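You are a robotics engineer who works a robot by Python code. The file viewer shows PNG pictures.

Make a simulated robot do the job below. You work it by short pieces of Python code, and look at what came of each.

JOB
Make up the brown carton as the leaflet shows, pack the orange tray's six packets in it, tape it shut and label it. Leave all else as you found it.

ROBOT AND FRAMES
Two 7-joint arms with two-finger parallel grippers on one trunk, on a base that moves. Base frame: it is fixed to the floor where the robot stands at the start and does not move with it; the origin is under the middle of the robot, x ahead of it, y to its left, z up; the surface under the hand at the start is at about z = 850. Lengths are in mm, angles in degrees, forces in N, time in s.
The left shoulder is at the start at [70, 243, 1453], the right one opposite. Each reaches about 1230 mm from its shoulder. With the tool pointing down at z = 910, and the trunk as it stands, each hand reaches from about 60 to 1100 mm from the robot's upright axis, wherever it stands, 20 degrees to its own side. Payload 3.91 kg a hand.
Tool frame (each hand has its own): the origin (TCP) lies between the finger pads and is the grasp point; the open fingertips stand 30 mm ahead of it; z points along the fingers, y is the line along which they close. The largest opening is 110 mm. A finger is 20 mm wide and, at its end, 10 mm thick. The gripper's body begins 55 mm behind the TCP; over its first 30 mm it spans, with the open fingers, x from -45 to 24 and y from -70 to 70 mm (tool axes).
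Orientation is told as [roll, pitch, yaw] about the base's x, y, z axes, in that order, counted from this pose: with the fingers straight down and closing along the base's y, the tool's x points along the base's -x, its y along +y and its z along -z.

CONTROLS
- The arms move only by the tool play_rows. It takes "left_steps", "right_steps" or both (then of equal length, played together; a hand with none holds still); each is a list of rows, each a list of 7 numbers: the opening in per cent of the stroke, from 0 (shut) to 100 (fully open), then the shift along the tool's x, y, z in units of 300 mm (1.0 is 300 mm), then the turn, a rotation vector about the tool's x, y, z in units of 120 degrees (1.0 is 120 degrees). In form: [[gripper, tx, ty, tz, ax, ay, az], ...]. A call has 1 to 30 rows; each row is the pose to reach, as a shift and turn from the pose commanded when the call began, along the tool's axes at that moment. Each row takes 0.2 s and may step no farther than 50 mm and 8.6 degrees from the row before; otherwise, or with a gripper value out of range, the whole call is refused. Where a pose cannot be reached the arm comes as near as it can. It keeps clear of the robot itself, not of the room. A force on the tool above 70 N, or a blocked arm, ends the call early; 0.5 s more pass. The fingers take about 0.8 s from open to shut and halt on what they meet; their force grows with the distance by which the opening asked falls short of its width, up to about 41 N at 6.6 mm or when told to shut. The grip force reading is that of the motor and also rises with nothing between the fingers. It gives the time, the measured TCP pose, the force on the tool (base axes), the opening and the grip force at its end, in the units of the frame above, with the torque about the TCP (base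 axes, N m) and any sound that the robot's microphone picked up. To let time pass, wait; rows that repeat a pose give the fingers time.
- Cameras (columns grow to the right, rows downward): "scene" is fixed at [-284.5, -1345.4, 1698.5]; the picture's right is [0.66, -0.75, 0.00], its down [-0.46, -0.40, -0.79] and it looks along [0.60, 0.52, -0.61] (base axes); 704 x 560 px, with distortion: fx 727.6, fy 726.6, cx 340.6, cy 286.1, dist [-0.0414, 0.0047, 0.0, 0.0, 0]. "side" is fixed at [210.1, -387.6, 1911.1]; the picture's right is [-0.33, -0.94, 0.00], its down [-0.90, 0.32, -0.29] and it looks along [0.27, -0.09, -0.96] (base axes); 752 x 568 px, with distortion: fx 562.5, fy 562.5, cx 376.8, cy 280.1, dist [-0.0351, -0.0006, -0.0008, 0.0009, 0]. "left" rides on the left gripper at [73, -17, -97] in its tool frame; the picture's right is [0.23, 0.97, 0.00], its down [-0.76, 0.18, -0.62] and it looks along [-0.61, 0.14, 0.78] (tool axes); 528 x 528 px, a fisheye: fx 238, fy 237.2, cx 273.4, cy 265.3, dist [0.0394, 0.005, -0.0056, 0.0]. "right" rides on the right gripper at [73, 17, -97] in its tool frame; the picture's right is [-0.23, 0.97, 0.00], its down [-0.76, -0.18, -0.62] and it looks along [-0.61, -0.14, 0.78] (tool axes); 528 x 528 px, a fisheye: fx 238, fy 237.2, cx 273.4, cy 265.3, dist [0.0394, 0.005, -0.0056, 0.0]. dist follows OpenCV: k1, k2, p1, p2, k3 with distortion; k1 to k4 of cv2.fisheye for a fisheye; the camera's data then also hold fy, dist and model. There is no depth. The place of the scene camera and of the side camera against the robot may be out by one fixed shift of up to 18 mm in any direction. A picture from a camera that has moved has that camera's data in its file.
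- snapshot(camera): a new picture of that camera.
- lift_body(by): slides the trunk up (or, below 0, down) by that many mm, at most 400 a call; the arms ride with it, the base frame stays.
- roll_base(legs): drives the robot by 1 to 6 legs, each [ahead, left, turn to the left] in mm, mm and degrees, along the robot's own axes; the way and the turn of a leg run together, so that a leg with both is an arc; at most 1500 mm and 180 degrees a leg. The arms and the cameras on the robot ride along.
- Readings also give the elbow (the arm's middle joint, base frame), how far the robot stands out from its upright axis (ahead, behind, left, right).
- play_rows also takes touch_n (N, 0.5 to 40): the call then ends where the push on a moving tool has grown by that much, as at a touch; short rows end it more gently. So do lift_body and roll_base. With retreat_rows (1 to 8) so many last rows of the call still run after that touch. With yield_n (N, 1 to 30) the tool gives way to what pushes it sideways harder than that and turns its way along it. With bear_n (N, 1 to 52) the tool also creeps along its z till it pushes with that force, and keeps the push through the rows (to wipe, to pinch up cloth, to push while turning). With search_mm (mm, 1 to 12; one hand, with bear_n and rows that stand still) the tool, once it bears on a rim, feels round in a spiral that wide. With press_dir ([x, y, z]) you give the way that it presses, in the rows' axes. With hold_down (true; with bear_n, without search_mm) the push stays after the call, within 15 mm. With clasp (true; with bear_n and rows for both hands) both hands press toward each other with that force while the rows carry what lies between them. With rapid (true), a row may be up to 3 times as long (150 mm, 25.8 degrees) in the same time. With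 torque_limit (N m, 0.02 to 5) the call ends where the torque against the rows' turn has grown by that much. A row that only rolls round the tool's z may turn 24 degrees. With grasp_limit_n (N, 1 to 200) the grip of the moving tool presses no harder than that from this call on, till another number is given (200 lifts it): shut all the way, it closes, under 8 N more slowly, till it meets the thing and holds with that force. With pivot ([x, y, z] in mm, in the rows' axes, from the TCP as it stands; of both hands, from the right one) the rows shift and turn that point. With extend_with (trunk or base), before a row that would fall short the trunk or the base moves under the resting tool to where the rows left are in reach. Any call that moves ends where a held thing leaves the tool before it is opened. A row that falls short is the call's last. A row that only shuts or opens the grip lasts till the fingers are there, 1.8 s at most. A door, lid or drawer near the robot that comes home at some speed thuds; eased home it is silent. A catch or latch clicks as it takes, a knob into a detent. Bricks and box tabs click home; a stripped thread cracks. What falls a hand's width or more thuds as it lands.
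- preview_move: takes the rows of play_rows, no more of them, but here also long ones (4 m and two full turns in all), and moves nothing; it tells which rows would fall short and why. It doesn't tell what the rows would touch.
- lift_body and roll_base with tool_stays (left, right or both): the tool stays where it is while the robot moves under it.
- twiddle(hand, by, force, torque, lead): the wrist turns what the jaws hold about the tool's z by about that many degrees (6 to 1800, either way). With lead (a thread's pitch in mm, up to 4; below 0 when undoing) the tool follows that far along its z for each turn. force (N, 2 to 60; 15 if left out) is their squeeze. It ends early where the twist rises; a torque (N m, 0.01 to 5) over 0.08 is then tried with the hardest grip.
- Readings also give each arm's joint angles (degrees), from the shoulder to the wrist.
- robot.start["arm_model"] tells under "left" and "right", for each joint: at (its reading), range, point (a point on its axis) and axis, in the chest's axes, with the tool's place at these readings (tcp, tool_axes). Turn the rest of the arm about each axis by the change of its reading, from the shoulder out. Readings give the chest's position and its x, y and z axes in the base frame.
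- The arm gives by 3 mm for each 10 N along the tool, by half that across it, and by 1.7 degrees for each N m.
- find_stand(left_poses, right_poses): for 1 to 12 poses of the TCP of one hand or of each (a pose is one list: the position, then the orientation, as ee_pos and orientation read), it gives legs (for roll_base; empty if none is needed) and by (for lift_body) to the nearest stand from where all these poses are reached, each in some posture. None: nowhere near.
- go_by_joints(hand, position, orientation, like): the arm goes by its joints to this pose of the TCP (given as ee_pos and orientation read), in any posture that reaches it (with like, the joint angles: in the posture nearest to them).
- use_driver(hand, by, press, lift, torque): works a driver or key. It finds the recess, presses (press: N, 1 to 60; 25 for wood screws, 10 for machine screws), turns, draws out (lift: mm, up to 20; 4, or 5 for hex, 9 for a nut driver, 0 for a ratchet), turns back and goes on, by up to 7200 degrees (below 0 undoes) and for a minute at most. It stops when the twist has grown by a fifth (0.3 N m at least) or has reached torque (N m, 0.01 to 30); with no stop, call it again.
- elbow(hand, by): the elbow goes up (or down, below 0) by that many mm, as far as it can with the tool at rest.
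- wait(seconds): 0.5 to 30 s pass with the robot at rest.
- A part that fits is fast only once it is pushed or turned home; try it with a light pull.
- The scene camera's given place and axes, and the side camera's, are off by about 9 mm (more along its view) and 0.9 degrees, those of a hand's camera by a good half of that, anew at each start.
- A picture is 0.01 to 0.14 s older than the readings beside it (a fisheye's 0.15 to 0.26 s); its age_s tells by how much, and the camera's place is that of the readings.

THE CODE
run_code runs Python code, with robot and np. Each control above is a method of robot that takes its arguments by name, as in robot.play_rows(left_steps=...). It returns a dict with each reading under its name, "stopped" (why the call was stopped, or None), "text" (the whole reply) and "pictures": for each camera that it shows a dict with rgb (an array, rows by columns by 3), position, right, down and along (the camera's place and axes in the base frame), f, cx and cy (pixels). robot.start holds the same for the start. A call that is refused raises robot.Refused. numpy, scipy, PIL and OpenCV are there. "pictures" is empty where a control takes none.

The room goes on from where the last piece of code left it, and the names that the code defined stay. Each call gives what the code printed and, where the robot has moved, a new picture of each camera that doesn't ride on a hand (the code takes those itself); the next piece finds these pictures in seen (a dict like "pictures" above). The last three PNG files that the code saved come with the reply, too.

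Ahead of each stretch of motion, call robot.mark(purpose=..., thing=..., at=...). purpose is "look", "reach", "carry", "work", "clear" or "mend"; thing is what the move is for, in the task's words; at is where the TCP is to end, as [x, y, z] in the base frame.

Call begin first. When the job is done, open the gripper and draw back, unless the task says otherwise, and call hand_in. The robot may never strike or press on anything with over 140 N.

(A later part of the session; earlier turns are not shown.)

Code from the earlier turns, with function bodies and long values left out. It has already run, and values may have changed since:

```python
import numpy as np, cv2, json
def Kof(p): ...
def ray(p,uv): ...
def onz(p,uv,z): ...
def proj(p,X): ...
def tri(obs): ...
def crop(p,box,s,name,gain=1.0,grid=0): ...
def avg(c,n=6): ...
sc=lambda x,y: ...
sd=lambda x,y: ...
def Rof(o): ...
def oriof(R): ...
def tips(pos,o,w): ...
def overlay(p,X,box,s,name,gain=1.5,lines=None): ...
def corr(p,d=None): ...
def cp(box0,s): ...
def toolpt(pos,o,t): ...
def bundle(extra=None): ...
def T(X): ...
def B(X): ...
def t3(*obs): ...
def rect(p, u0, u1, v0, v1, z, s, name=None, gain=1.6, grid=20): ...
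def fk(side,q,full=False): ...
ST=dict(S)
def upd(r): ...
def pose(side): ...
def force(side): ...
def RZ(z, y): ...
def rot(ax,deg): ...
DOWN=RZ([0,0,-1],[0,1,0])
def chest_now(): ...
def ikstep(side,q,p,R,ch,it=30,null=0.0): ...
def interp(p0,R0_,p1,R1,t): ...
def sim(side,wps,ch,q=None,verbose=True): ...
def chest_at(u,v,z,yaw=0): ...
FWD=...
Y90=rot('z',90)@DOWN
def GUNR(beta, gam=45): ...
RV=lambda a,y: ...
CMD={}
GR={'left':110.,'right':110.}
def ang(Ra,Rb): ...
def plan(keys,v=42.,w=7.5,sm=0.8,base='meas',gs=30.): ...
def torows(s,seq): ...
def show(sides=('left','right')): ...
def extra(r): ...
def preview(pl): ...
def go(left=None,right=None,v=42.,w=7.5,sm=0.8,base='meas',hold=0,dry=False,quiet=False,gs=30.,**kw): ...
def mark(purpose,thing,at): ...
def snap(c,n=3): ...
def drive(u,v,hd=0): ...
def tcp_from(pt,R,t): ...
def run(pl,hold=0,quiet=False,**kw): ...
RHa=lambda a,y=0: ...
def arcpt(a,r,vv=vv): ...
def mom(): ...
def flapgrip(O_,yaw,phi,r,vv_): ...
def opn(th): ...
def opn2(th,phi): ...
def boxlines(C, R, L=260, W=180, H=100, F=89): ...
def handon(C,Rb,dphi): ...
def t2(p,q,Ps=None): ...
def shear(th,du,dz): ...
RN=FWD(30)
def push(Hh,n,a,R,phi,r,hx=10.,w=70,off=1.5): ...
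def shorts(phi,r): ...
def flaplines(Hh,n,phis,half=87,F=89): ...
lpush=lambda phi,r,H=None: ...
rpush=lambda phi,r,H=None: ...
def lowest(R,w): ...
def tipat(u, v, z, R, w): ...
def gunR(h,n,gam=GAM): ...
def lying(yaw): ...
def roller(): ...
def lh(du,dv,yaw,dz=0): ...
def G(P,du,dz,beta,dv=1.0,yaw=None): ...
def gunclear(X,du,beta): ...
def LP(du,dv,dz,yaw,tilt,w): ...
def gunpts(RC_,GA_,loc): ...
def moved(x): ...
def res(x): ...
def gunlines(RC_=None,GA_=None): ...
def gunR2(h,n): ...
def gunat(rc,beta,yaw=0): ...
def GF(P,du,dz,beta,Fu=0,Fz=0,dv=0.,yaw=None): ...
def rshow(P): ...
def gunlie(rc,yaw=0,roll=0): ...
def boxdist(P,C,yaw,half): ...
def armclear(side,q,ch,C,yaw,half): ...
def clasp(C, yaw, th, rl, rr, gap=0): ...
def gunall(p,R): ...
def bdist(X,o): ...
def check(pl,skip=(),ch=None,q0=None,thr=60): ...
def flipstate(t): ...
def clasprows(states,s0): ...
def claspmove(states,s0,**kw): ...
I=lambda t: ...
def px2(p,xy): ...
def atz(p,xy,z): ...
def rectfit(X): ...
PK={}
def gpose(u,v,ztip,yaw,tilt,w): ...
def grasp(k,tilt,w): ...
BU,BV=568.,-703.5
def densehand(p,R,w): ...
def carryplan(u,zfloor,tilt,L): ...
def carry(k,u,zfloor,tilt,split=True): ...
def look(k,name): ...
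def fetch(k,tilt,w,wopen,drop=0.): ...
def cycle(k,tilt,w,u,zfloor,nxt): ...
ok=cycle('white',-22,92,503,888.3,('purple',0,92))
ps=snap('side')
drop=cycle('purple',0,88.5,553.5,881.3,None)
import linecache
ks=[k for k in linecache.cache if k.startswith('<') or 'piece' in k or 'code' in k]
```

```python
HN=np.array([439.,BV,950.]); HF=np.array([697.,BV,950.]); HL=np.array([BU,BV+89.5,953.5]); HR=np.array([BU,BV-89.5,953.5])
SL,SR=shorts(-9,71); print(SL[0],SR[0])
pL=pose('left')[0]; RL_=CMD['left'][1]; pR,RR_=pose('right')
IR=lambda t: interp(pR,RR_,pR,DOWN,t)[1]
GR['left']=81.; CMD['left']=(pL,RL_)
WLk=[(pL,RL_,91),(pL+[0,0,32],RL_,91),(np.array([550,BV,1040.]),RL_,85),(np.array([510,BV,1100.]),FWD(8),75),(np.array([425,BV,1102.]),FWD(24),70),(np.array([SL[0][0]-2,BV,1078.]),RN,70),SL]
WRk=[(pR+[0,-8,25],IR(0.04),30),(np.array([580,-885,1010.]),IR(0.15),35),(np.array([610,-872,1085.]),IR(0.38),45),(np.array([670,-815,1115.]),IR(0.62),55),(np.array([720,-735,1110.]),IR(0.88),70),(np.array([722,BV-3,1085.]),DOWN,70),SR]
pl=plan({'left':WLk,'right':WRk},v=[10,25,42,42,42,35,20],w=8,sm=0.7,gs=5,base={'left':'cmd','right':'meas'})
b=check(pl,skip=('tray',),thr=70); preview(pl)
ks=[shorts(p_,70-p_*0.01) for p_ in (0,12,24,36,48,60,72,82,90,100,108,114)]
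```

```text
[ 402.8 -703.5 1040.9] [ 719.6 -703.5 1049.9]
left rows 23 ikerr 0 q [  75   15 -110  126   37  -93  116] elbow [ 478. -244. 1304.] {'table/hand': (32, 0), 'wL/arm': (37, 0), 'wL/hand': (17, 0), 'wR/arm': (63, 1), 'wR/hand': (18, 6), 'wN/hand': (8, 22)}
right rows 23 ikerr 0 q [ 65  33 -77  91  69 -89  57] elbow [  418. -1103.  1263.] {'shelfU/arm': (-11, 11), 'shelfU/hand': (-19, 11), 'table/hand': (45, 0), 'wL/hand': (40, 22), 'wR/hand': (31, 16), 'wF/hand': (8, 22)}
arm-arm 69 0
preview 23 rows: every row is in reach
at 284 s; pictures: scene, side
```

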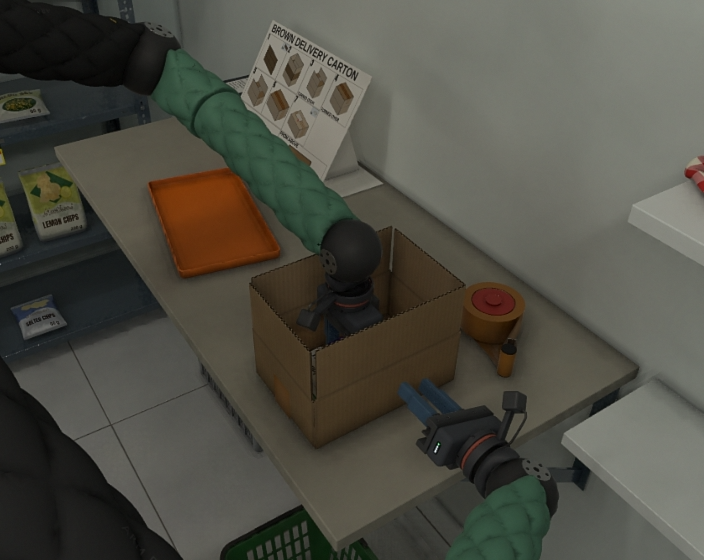

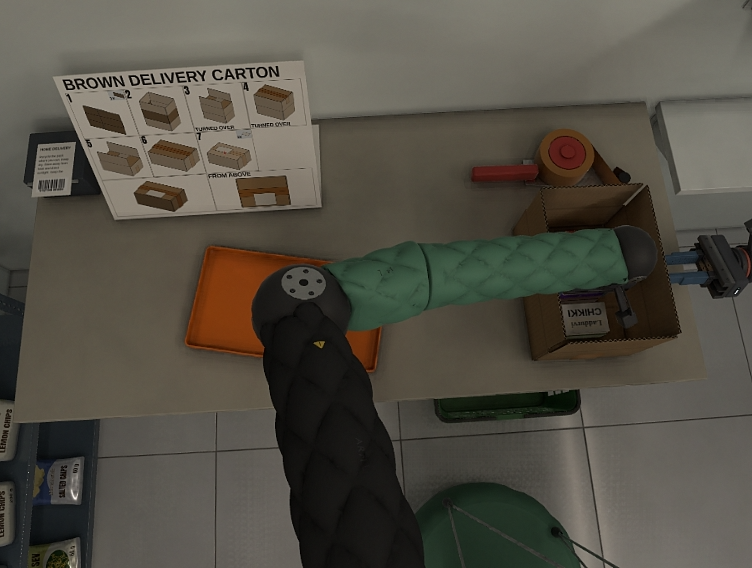

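```python
def swingroll(Ra,Rb):
    ax=np.cross(Ra[:,2],Rb[:,2]); a=np.degrees(np.arctan2(np.linalg.norm(ax),Ra[:,2]@Rb[:,2])); ax=ax if a>1e-3 else Ra[:,0]
    D=(rot(ax,a)@Ra).T@Rb; ro=np.degrees(np.arctan2(D[1,0],D[0,0]))
    return lambda t,s=None: rot(ax,a*t)@Ra@rot('z',ro*(t if s is None else s))
IR=swingroll(RR_,DOWN)
WRk=[(pR+[0,-8,25],IR(0.04),30),(np.array([576,-885,1010.]),IR(0.17),35),(np.array([590,-872,1085.]),IR(0.42),45),(np.array([640,-812,1115.]),IR(0.68),55),(np.array([712,-735,1110.]),IR(0.9),70),(np.array([722,BV-3,1085.]),DOWN,70),SR]
GR['left']=81.; CMD['left']=(pL,RL_)
pl=plan({'left':WLk,'right':WRk},v=[10,25,42,42,42,35,20],w=8,sm=0.7,gs=5,base={'left':'cmd','right':'meas'})
b=check(pl,skip=('tray',),thr=90)
if b[('shelfU','arm')][0]>40 and b[('shelfU','hand')][0]>40 and b[('wR','hand')][0]>15:
    mark('reach','short top flaps',SR[0]); r=run(pl)
    ps=snap('side'); rect(ps,400,760,-860,-540,908,2.4,'b.png',2.2,20)
    pl_=snap('left'); pr=snap('right'); crop(np.hstack([pl_['rgb'],pr['rgb']]),(0,0,1056,528),1.4,'c.png',1.4)
```

```text
left rows 24 ikerr 0 q [  75   15 -110  126   37  -93  116] elbow [ 478. -244. 1305.] {'table/hand': (32, 0), 'wL/arm': (37, 0), 'wL/hand': (17, 0), 'wR/arm': (63, 1), 'wR/hand': (18, 7), 'wN/arm': (83, 0), 'wN/hand': (8, 23)}
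right rows 24 ikerr 0 q [ 66  34 -79  91  70 -88  57] elbow [  421. -1104.  1270.] {'shelfU/arm': (83, 13), 'shelfU/hand': (81, 14), 'table/hand': (46, 0), 'wL/hand': (40, 23), 'wR/hand': (29, 17), 'wF/hand': (8, 23)}
arm-arm 58 14
  > left joints allow a turn about the tool's z of: [200.0, -140.0]
  > right joints allow a turn about the tool's z of: [120.0, -230.0]
  > stops so far: 1
t 289.1 rows 24
 left  p[ 401.8 -704.2 1043.5] z[0.5, 0.0, -0.86] y[-0.0, 1.0, 0.0] F[ 0.3 -0.2  0. ] M[0.0, -0.01, 0.02] w71.3 gf0.0 dcmd[-0.9 -0.7  2.6] 0.3 q[  75   14 -110  127   36  -95  117] el[ 477 -246 1307]
 right p[ 718.9 -703.7 1048.9] z[0.0, -0.01, -1.0] y[0.0, 1.0, -0.01] F[-0.4  0.5  0.1] M[0.01, 0.05, -0.01] w69.3 gf0.1 dcmd[-0.7 -0.2 -1. ] 0.4 q[ 63  34 -75  94  67 -91  58] el[  412 -1107  1257]
at 289 s; pictures: scene, side, b.png, c.png
```

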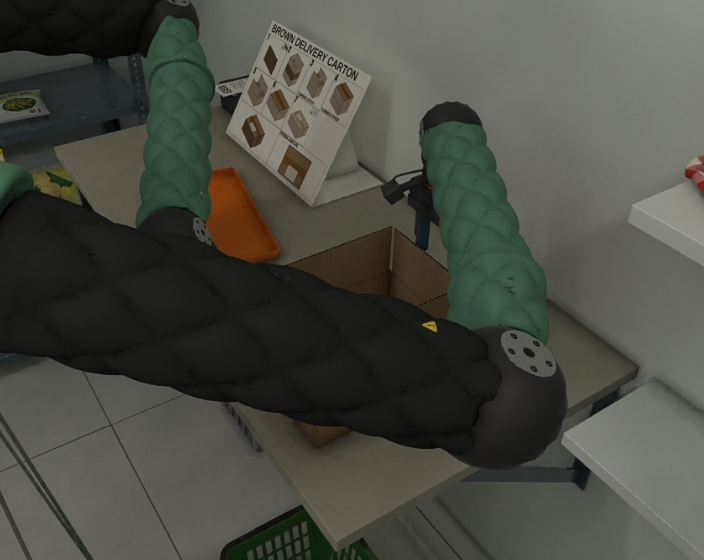

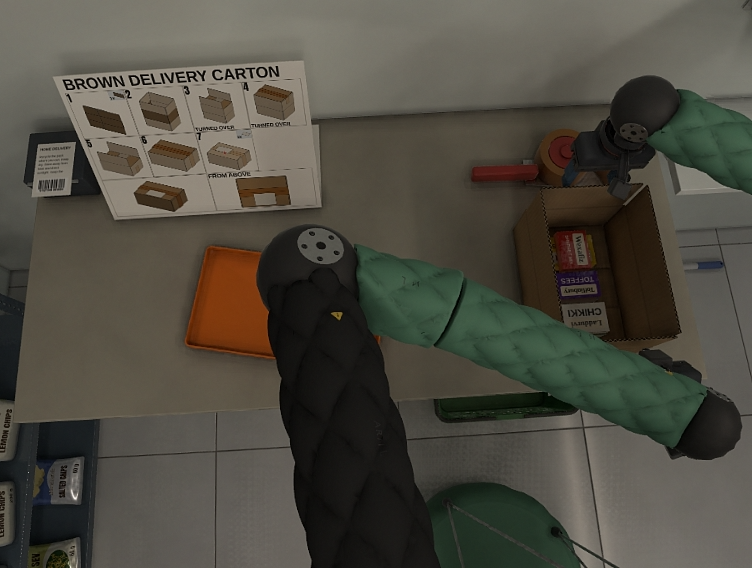

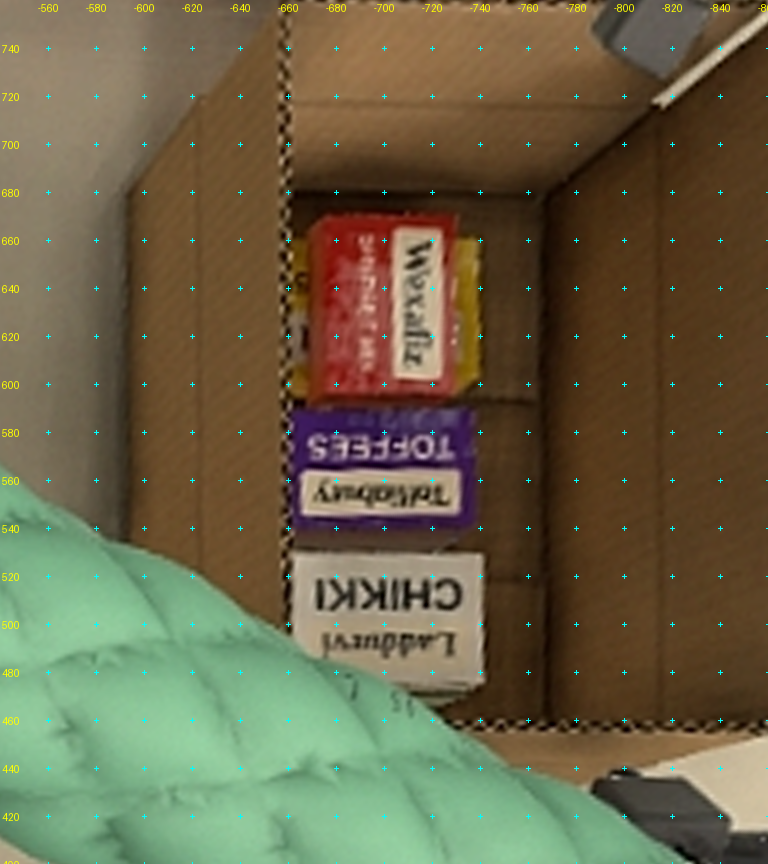

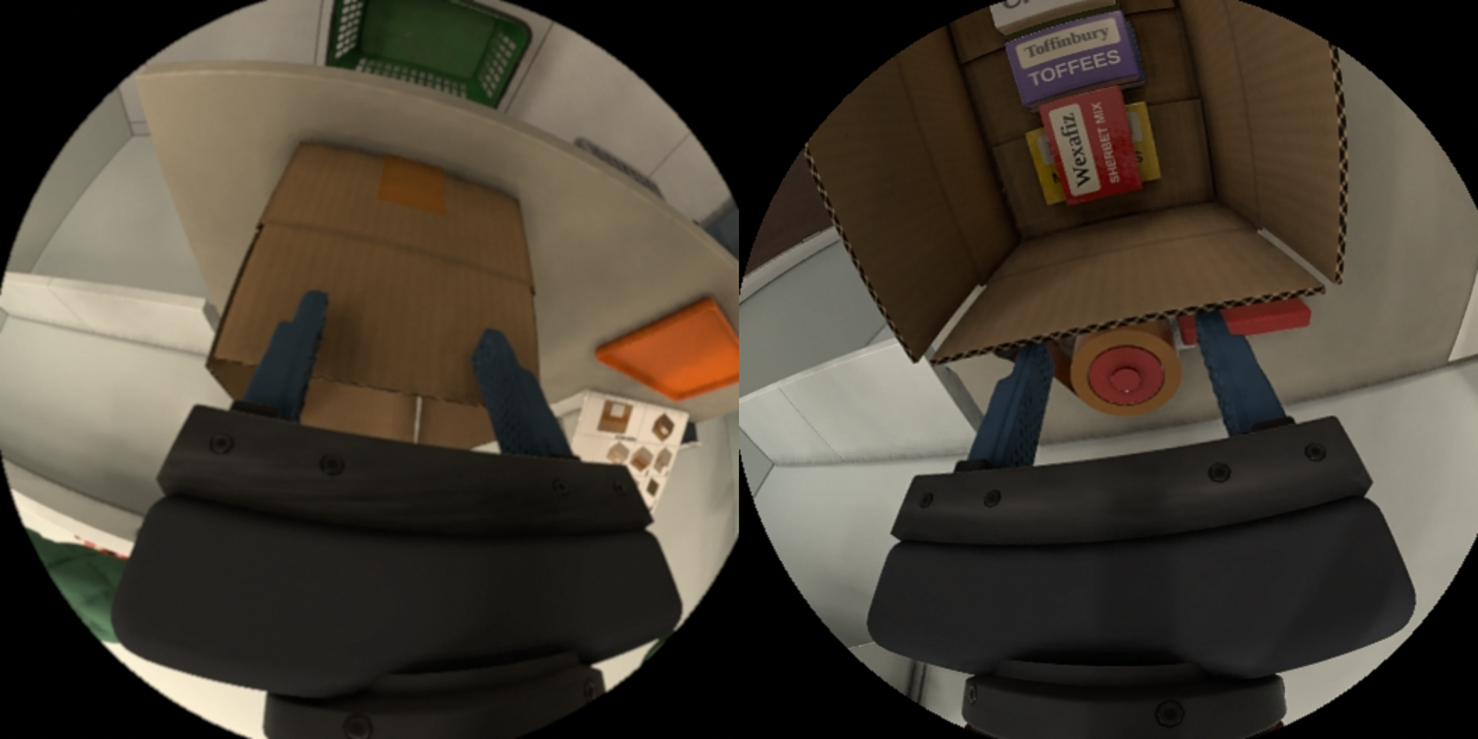

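```python
ks=[shorts(p_,70-p_*0.01) for p_ in (0,12,24,36,48,60,72,82,90,100,108,115)]
pl=plan({'left':[k[0] for k in ks],'right':[k[1] for k in ks]},v=[8,12,14,14,14,14,14,13,13,12,11,9],sm=0.6)
b=check(pl,skip=('tray','wN','wF'),thr=40)
mark('work','short top flaps',ks[-1][1][0])
r=run(pl,hold=2)
print(T(ST['left_mean force']),T(ST['right_mean force']))
pl_=snap('left'); pr=snap('right')
X,E=flaplines(HF+[0,0,1.5],[-1,0,0],[90,100,110,120]);overlay(pr,X,(0,0,528,400),2,'a.png',1.8,E)
X,E=flaplines(HN+[0,0,1.5],[1,0,0],[90,100,110,120]);overlay(pl_,X,(0,0,528,400),2,'b.png',1.8,E)
```

```text
left rows 14 ikerr 0 q [  72   15 -112  114   33  -83  111] elbow [ 471. -236. 1281.] {'wL/hand': (18, 10), 'wR/hand': (18, 13)}
right rows 14 ikerr 0 q [ 56  36 -78  98  62 -85  61] elbow [  376. -1124.  1210.] {'wL/hand': (18, 10), 'wR/hand': (18, 13)}
arm-arm 55 10
  > left_mean force: [1.58, -0.14, 3.45]
  > right_mean force: [-2.64, 1.16, 3.18]
  > left joints allow a turn about the tool's z of: [320.0, -140.0]
  > right joints allow a turn about the tool's z of: [140.0, -240.0]
  > stops so far: 1
t 292.4 rows 16
 left  p[ 478.8 -705.5  962.9] z[0.5, -0.0, -0.87] y[0.0, 1.0, 0.0] F[1.5 0.7 4. ] M[0.02, -0.05, -0.04] w71.3 gf0.2 dcmd[ 1.3 -2.   1.2] 0.3 q[  72   16 -112  115   32  -84  111] el[ 470 -234 1284]
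 right p[ 641.7 -702.5  963.2] z[-0.01, 0.0, -1.0] y[-0.0, 1.0, 0.0] F[-1.9  0.6  2.8] M[-0.16, -0.0, -0.09] w69.3 gf0.0 dcmd[-0.4  1.   2.5] 0.4 q[ 56  36 -78  99  62 -86  63] el[  376 -1126  1212]
[1.6 0.3 3.4] [-2.9  0.4  3.2]
at 292 s; pictures: scene, side, a.png, b.png
```

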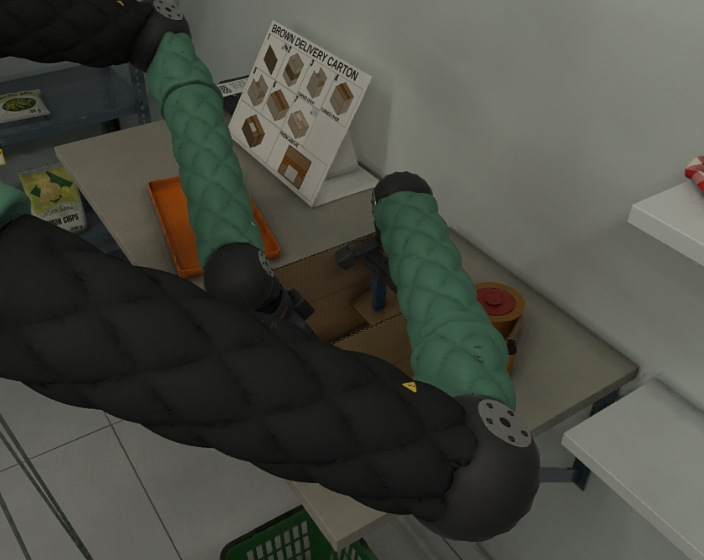

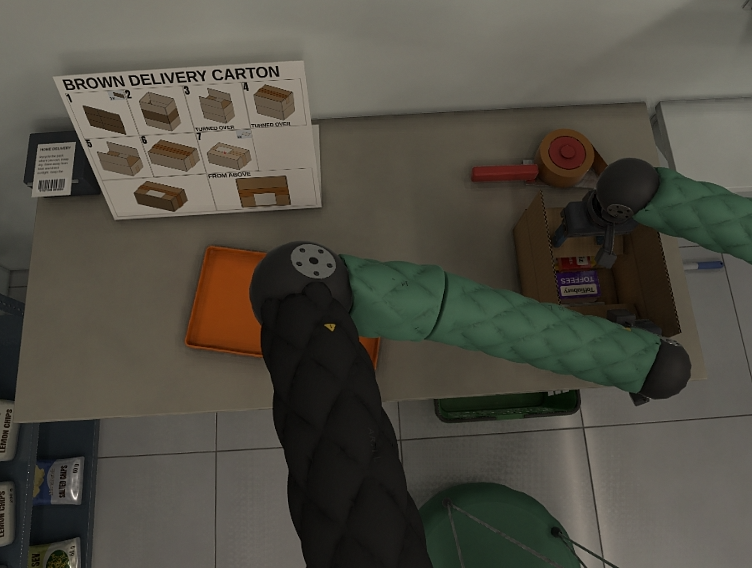

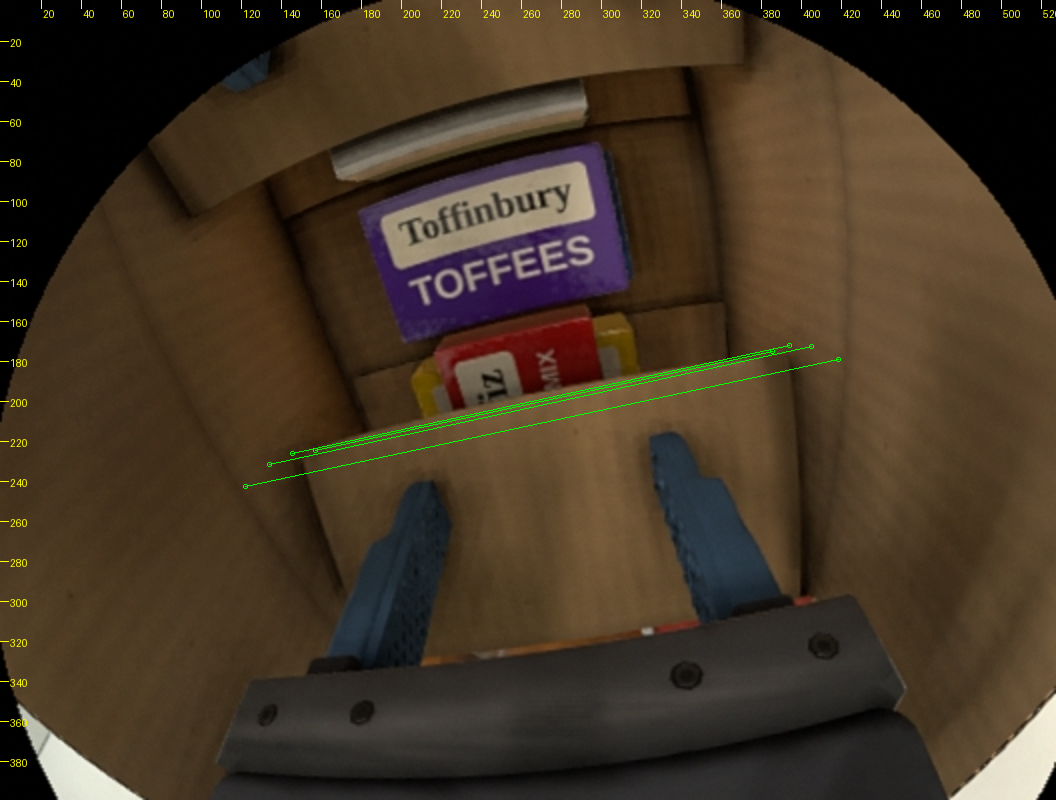

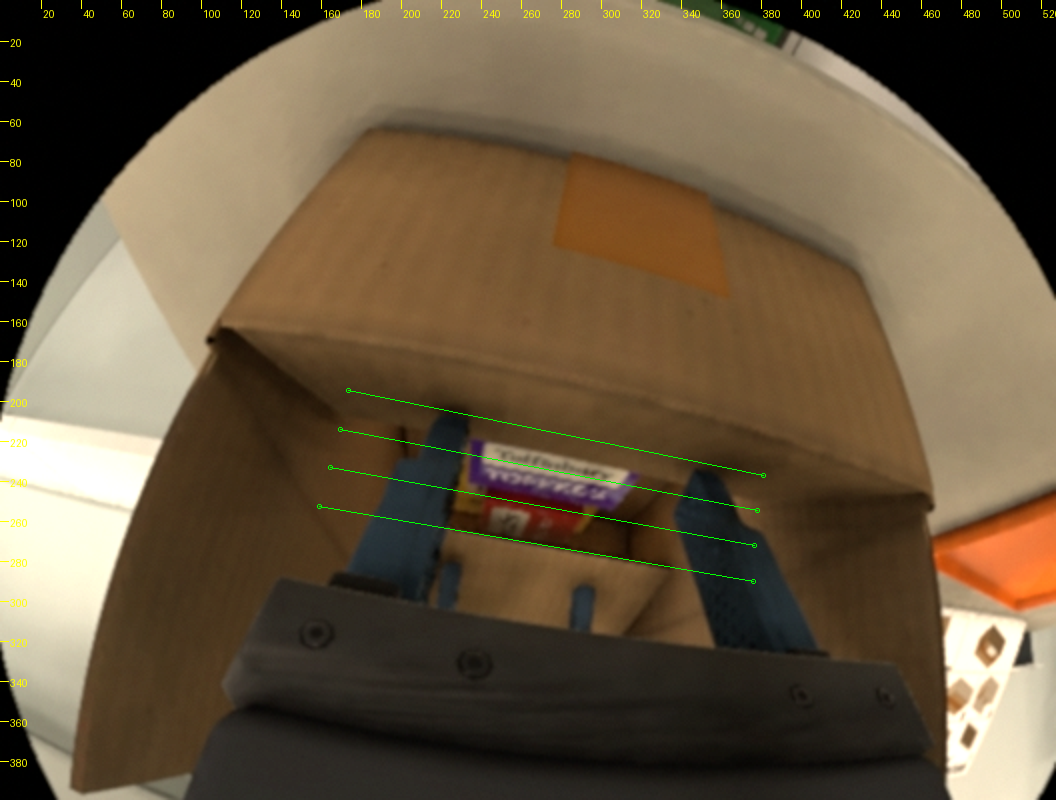

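```python
ks=[shorts(p_,69) for p_ in (102,88,72,56)]
mark('clear','short top flaps',ks[-1][1][0])
r=go([k[0] for k in ks],[k[1] for k in ks],v=18,sm=0.6,base='cmd')
pl_=snap('left'); pr=snap('right'); ps=snap('side')
X,E=flaplines(HF,[-1,0,0],[50,60,70]);overlay(pr,X,(0,0,528,400),2,'a.png',1.8,E)
X2,E2=flaplines(HN,[1,0,0],[50,60,70]);overlay(pl_,X2,(0,0,528,400),2,'b.png',1.8,E2)
overlay(ps,np.r_[X,X2],(500,170,720,380),4.5,'c.png',1.9,E+[(i+6,j+6) for i,j in E2])
```

```text
> left joints allow a turn about the tool's z of: [320.0, -140.0]
  > right joints allow a turn about the tool's z of: [130.0, -240.0]
  > stops so far: 1
t 294.4 rows 6
 left  p[ 472.7 -703.1 1008.4] z[0.5, 0.0, -0.87] y[0.0, 1.0, 0.0] F[ 0.5 -0.2  1.1] M[-0.02, -0.03, -0.03] w71.3 gf0.0 dcmd[ 1.   0.4 -2.4] 0.2 q[  75   16 -110  119   36  -87  111] el[ 478 -231 1309]
 right p[ 650.1 -703.  1021.2] z[-0.0, 0.0, -1.0] y[-0.0, 1.0, 0.0] F[ 0.2 -1.1 -0.3] M[0.01, 0.02, -0.06] w69.3 gf0.1 dcmd[-0.5  0.5  1.4] 0.3 q[ 60  37 -76 102  65 -89  63] el[  387 -1133  1240]
at 294 s; pictures: scene, side, a.png, b.png, c.png
```

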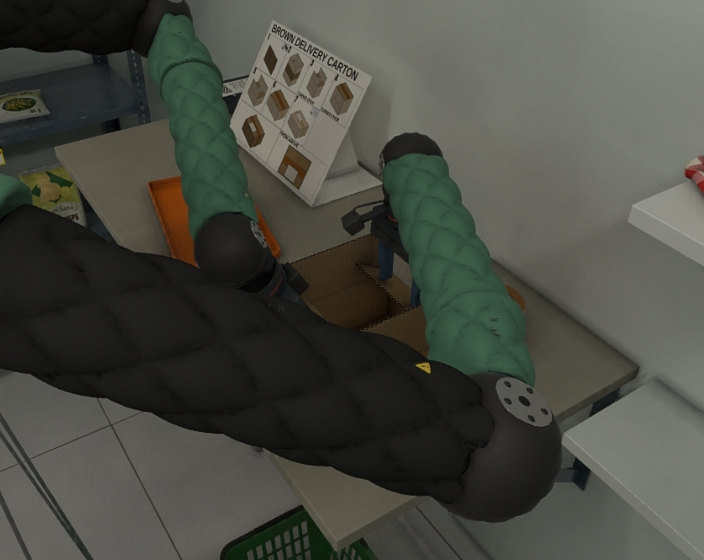

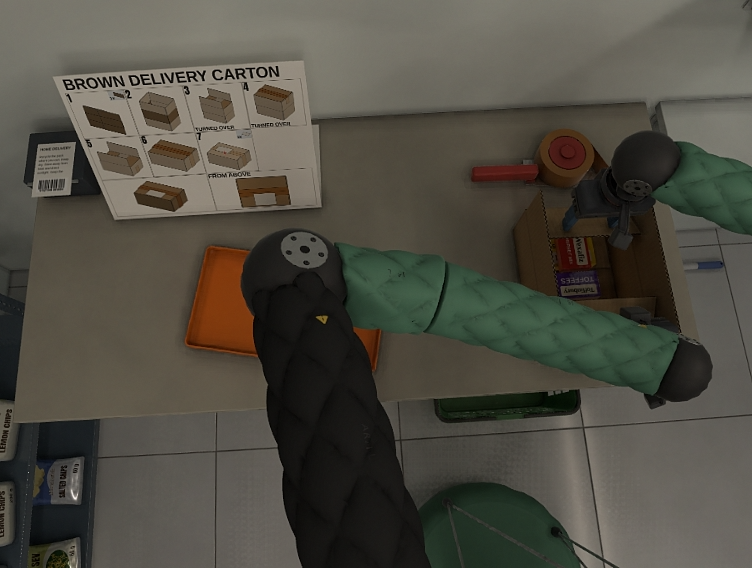

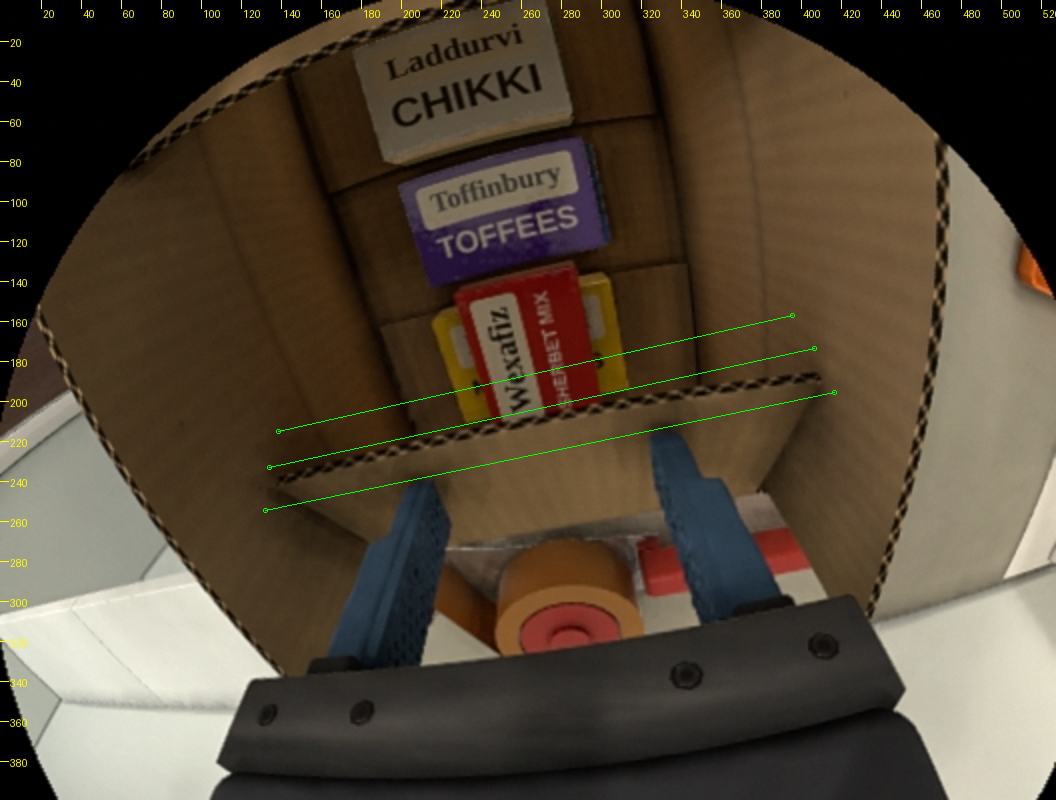

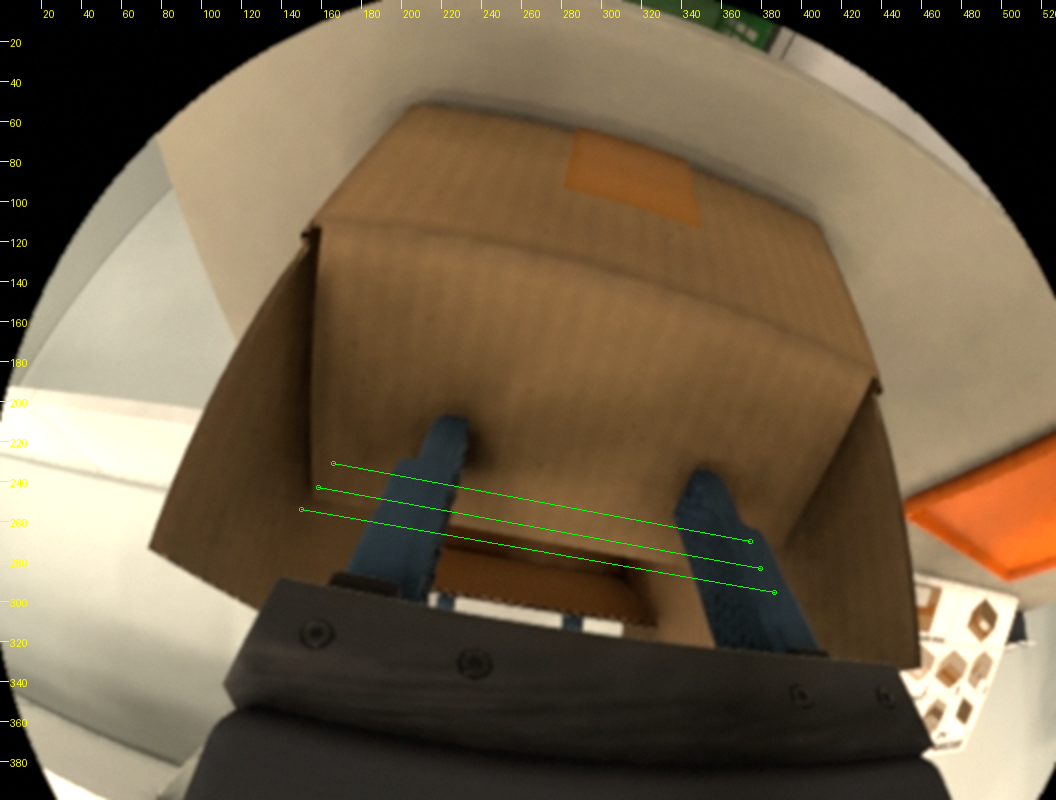

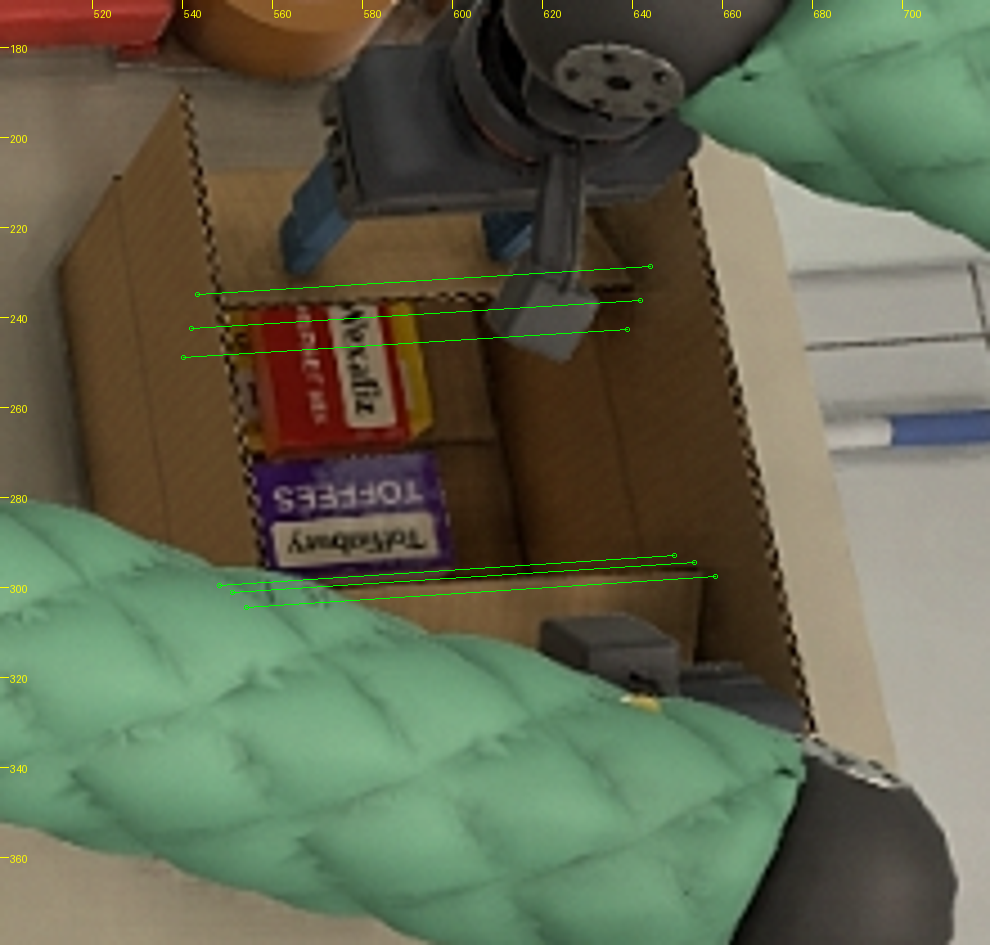

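```python
kl=[((458,-702,1045),RN,55),((452,-651,1100),rot('u',-15)@FWD(18),30),((526,-566,1094),rot('u',-38)@FWD(5),0),lpush(-10,82),None]
kr=[((648,-703.5,1050),DOWN,75),((622,-704,1054),rot('z',25)@DOWN,85),((578,-717,1052),rot('z',78)@DOWN,110),((568,-736.5,1044),Y90,110),((568,-736.5,1036),Y90,110)]
pl=plan({'left':kl,'right':kr},v=[25,35,40,25,12])
b=check(pl,skip=('tray','wN','wF'),thr=40); print([int(q[0][2]-30) for q in pl['right']])
mark('reach','long top flaps',kl[3][0])
r=run(pl)
pr=snap('right'); pl_=snap('left'); ps=snap('side')
X,E=flaplines(HF,[-1,0,0],[45,55]); X2,E2=flaplines(HN,[1,0,0],[45,55]); overlay(pr,np.r_[X,X2],(0,0,528,400),2.2,'a.png',1.8,E+[(i+4,j+4) for i,j in E2])
overlay(ps,np.r_[X,X2],(500,170,720,380),4.5,'c.png',1.9,E+[(i+4,j+4) for i,j in E2])
```

```text
left rows 18 ikerr 0 q [ 69  44 -95 110  95 -37  52] elbow [ 352.   -2. 1308.] {'wL/hand': (12, 17), 'wR/hand': (24, 0)}
right rows 18 ikerr 0 q [ 65  45 -86 113  69 -84 -20] elbow [  365. -1189.  1292.] {'wL/hand': (34, 4), 'wR/hand': (32, 7)}
arm-arm 42 10
[994, 1005, 1016, 1021, 1022, 1023, 1023, 1023, 1023, 1022, 1022, 1022, 1021, 1020, 1017, 1012, 1008, 1006]
  > left joints allow a turn about the tool's z of: [220.0, -120.0]
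  > right joints allow a turn about the tool's z of: [210.0, -150.0]
  > stops so far: 1
t 299.2 rows 18
 left  p[ 567.6 -568.8 1050.5] z[-0.01, -0.71, -0.71] y[-0.0, 0.71, -0.71] F[ 0.4 -0.3  0.3] M[-0.03, -0.03, 0.0] w2.0 gf0.1 dcmd[-0.4  1.2  2.4] 0.4 q[ 69  45 -95 111  94 -38  53] el[ 346    2 1308]
 right p[ 568.2 -736.  1036. ] z[-0.01, 0.0, -1.0] y[-1.0, 0.0, 0.01] F[ 0.5 -0.2 -0.2] M[0.02, -0.0, -0.03] w108.2 gf0.0 dcmd[ 0.2  0.5 -0. ] 0.3 q[ 66  45 -86 114  68 -84 -19] el[  364 -1193  1291]
at 299 s; pictures: scene, side, a.png, c.png
```

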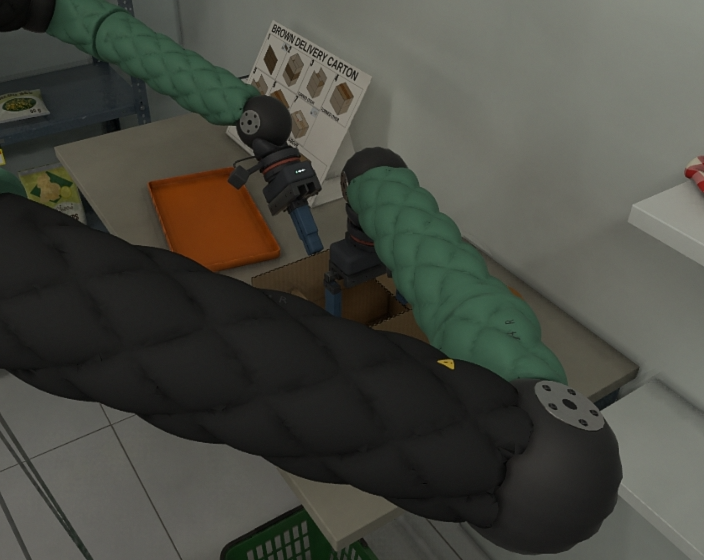

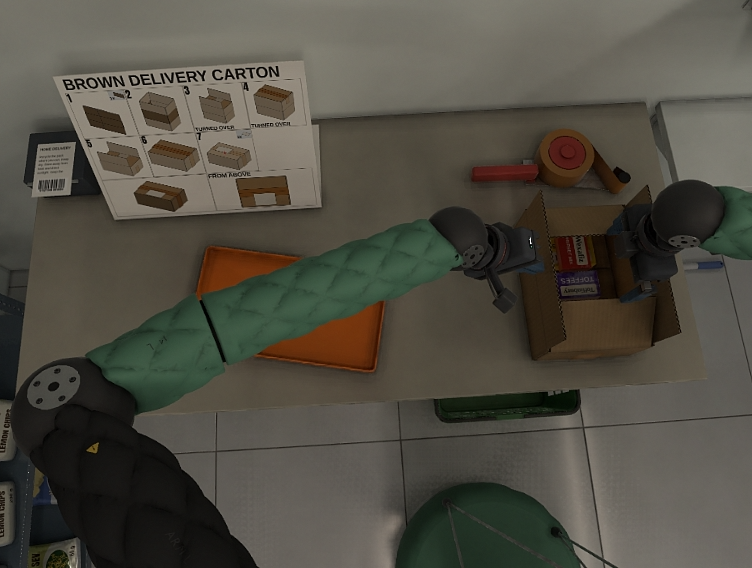

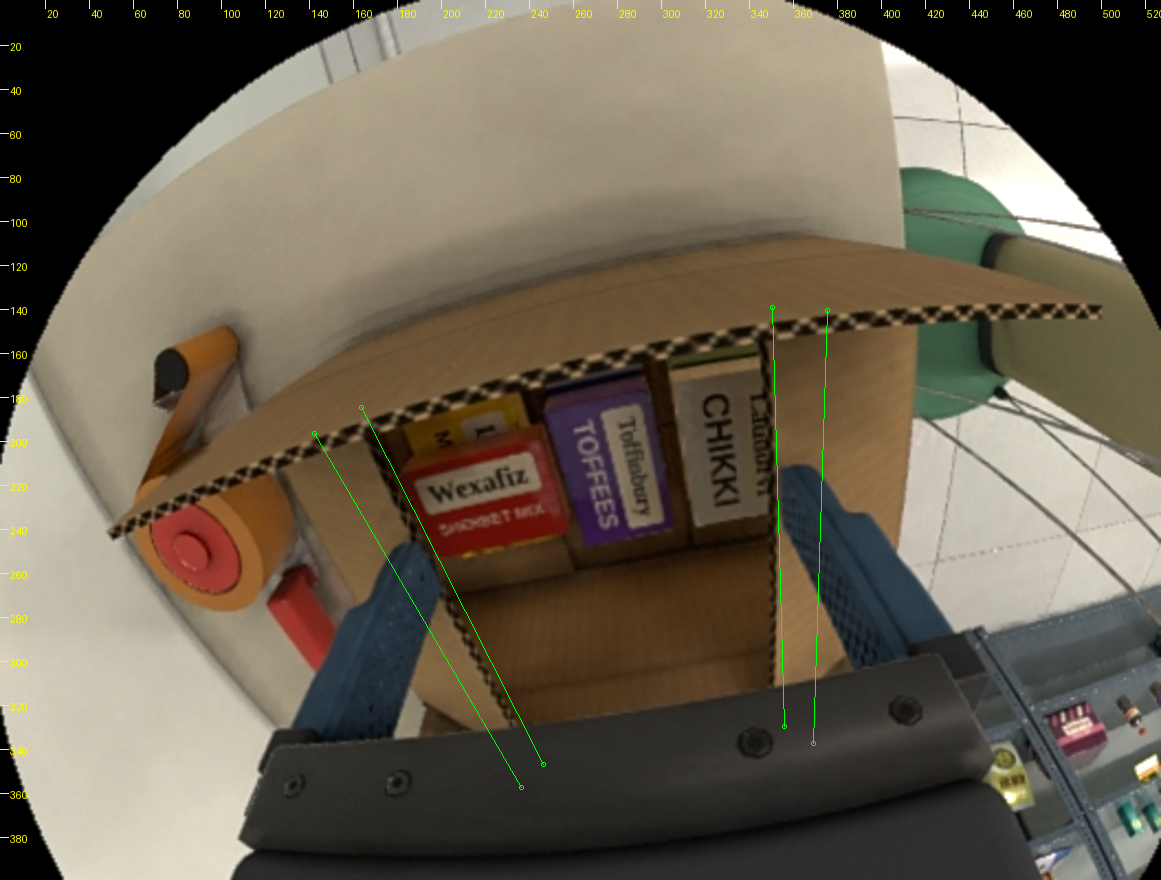

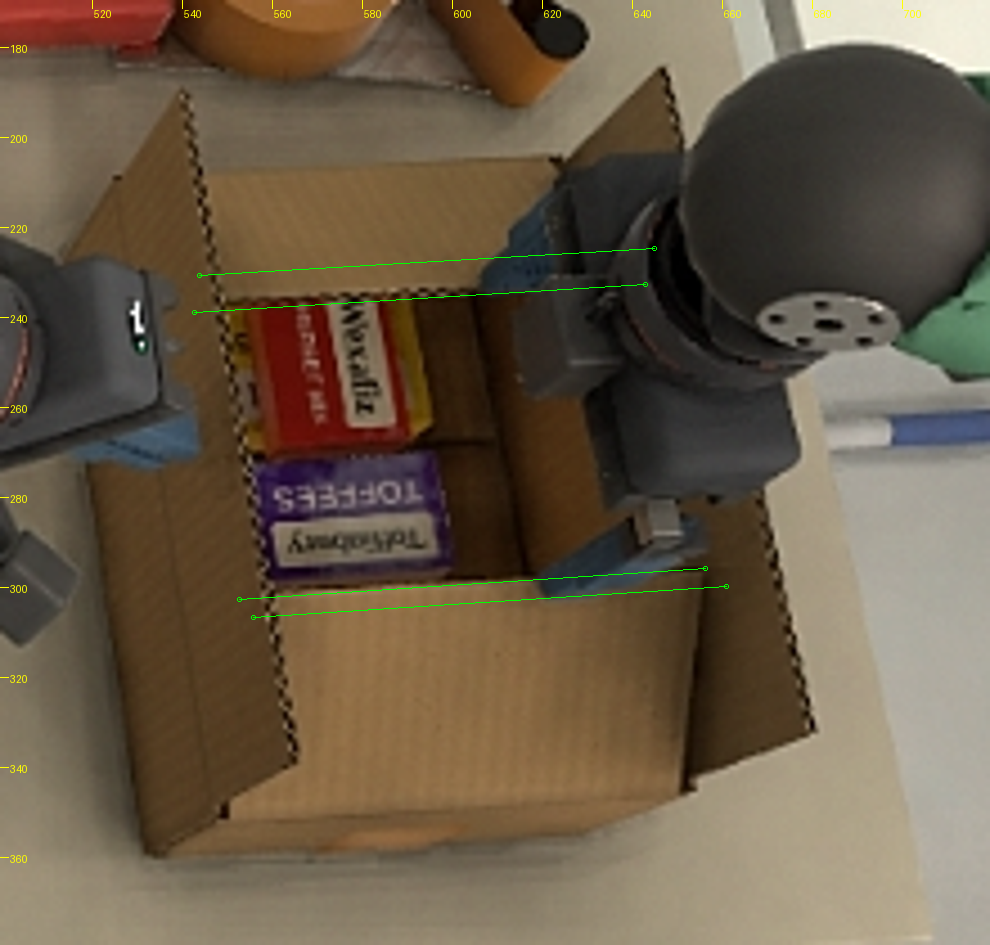

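```python
mark('work','short top flaps',[568,-736.5,966])
r=go(right=[((568.5,-736.5,1020),Y90,110),((568.5,-736.5,966),Y90,110)],v=[9,15],sm=0.5)
print(T(ST['right_ft_force']))
if not r['stopped'] and 3<force('right')[2]<14:
    mark('work','long top flaps',lpush(91,76.5)[0])
    r=go([lpush(p_,r_) for p_,r_ in [(-3,84),(3,83),(10,81),(20,79.5),(32,78.5),(44,78),(56,77.5),(68,77),(80,76.5),(91,76.5)]],v=[8,6,8,11,12,12,12,12,12,11],sm=0.5)
    show(('right',))
pr=snap('right'); pl_=snap('left'); ps=snap('side')
crop(np.hstack([pl_['rgb'],pr['rgb']]),(0,0,1056,528),1.4,'c.png',1.4); rect(ps,400,760,-860,-540,955,2.6,'a.png',1.9,20)
```

```text
> right joints allow a turn about the tool's z of: [220.0, -160.0]
  > stops so far: 1
t 301.0 rows 7
 right p[ 569.1 -737.8  966.6] z[0.01, -0.0, -1.0] y[-1.0, -0.0, -0.01] F[1.  1.7 5.2] M[0.02, 0.03, -0.02] w108.5 gf1.4 dcmd[ 0.6 -1.3  0.6] 0.3 q[ 62  44 -89 110  64 -80 -20] el[  357 -1182  1262]
[1.  1.7 5.2]
  > left joints allow a turn about the tool's z of: [230.0, -110.0]
  > stops so far: 1
t 304.3 rows 14
 left  p[ 568.5 -659.1  984. ] z[0.0, -0.71, -0.71] y[-0.0, 0.71, -0.71] F[3.  0.7 5. ] M[-0.1, -0.07, 0.02] w0.0 gf31.9 dcmd[ 0.5 -2.8  1.7] 0.1 q[ 66  34 -98 104  86 -33  60] el[ 393  -76 1267]
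 right p[ 568.9 -738.   966.3] z[0.01, -0.0, -1.0] y[-1.0, 0.0, -0.01] F[1.1 2.  3.6] M[0.06, -0.0, 0.04] w108.3 gf0.2 dcmd[ 0.4 -1.5  0.3] 0.3 q[ 62  44 -89 110  64 -80 -20] el[  357 -1182  1262]
at 304 s; pictures: scene, side, c.png, a.png
```

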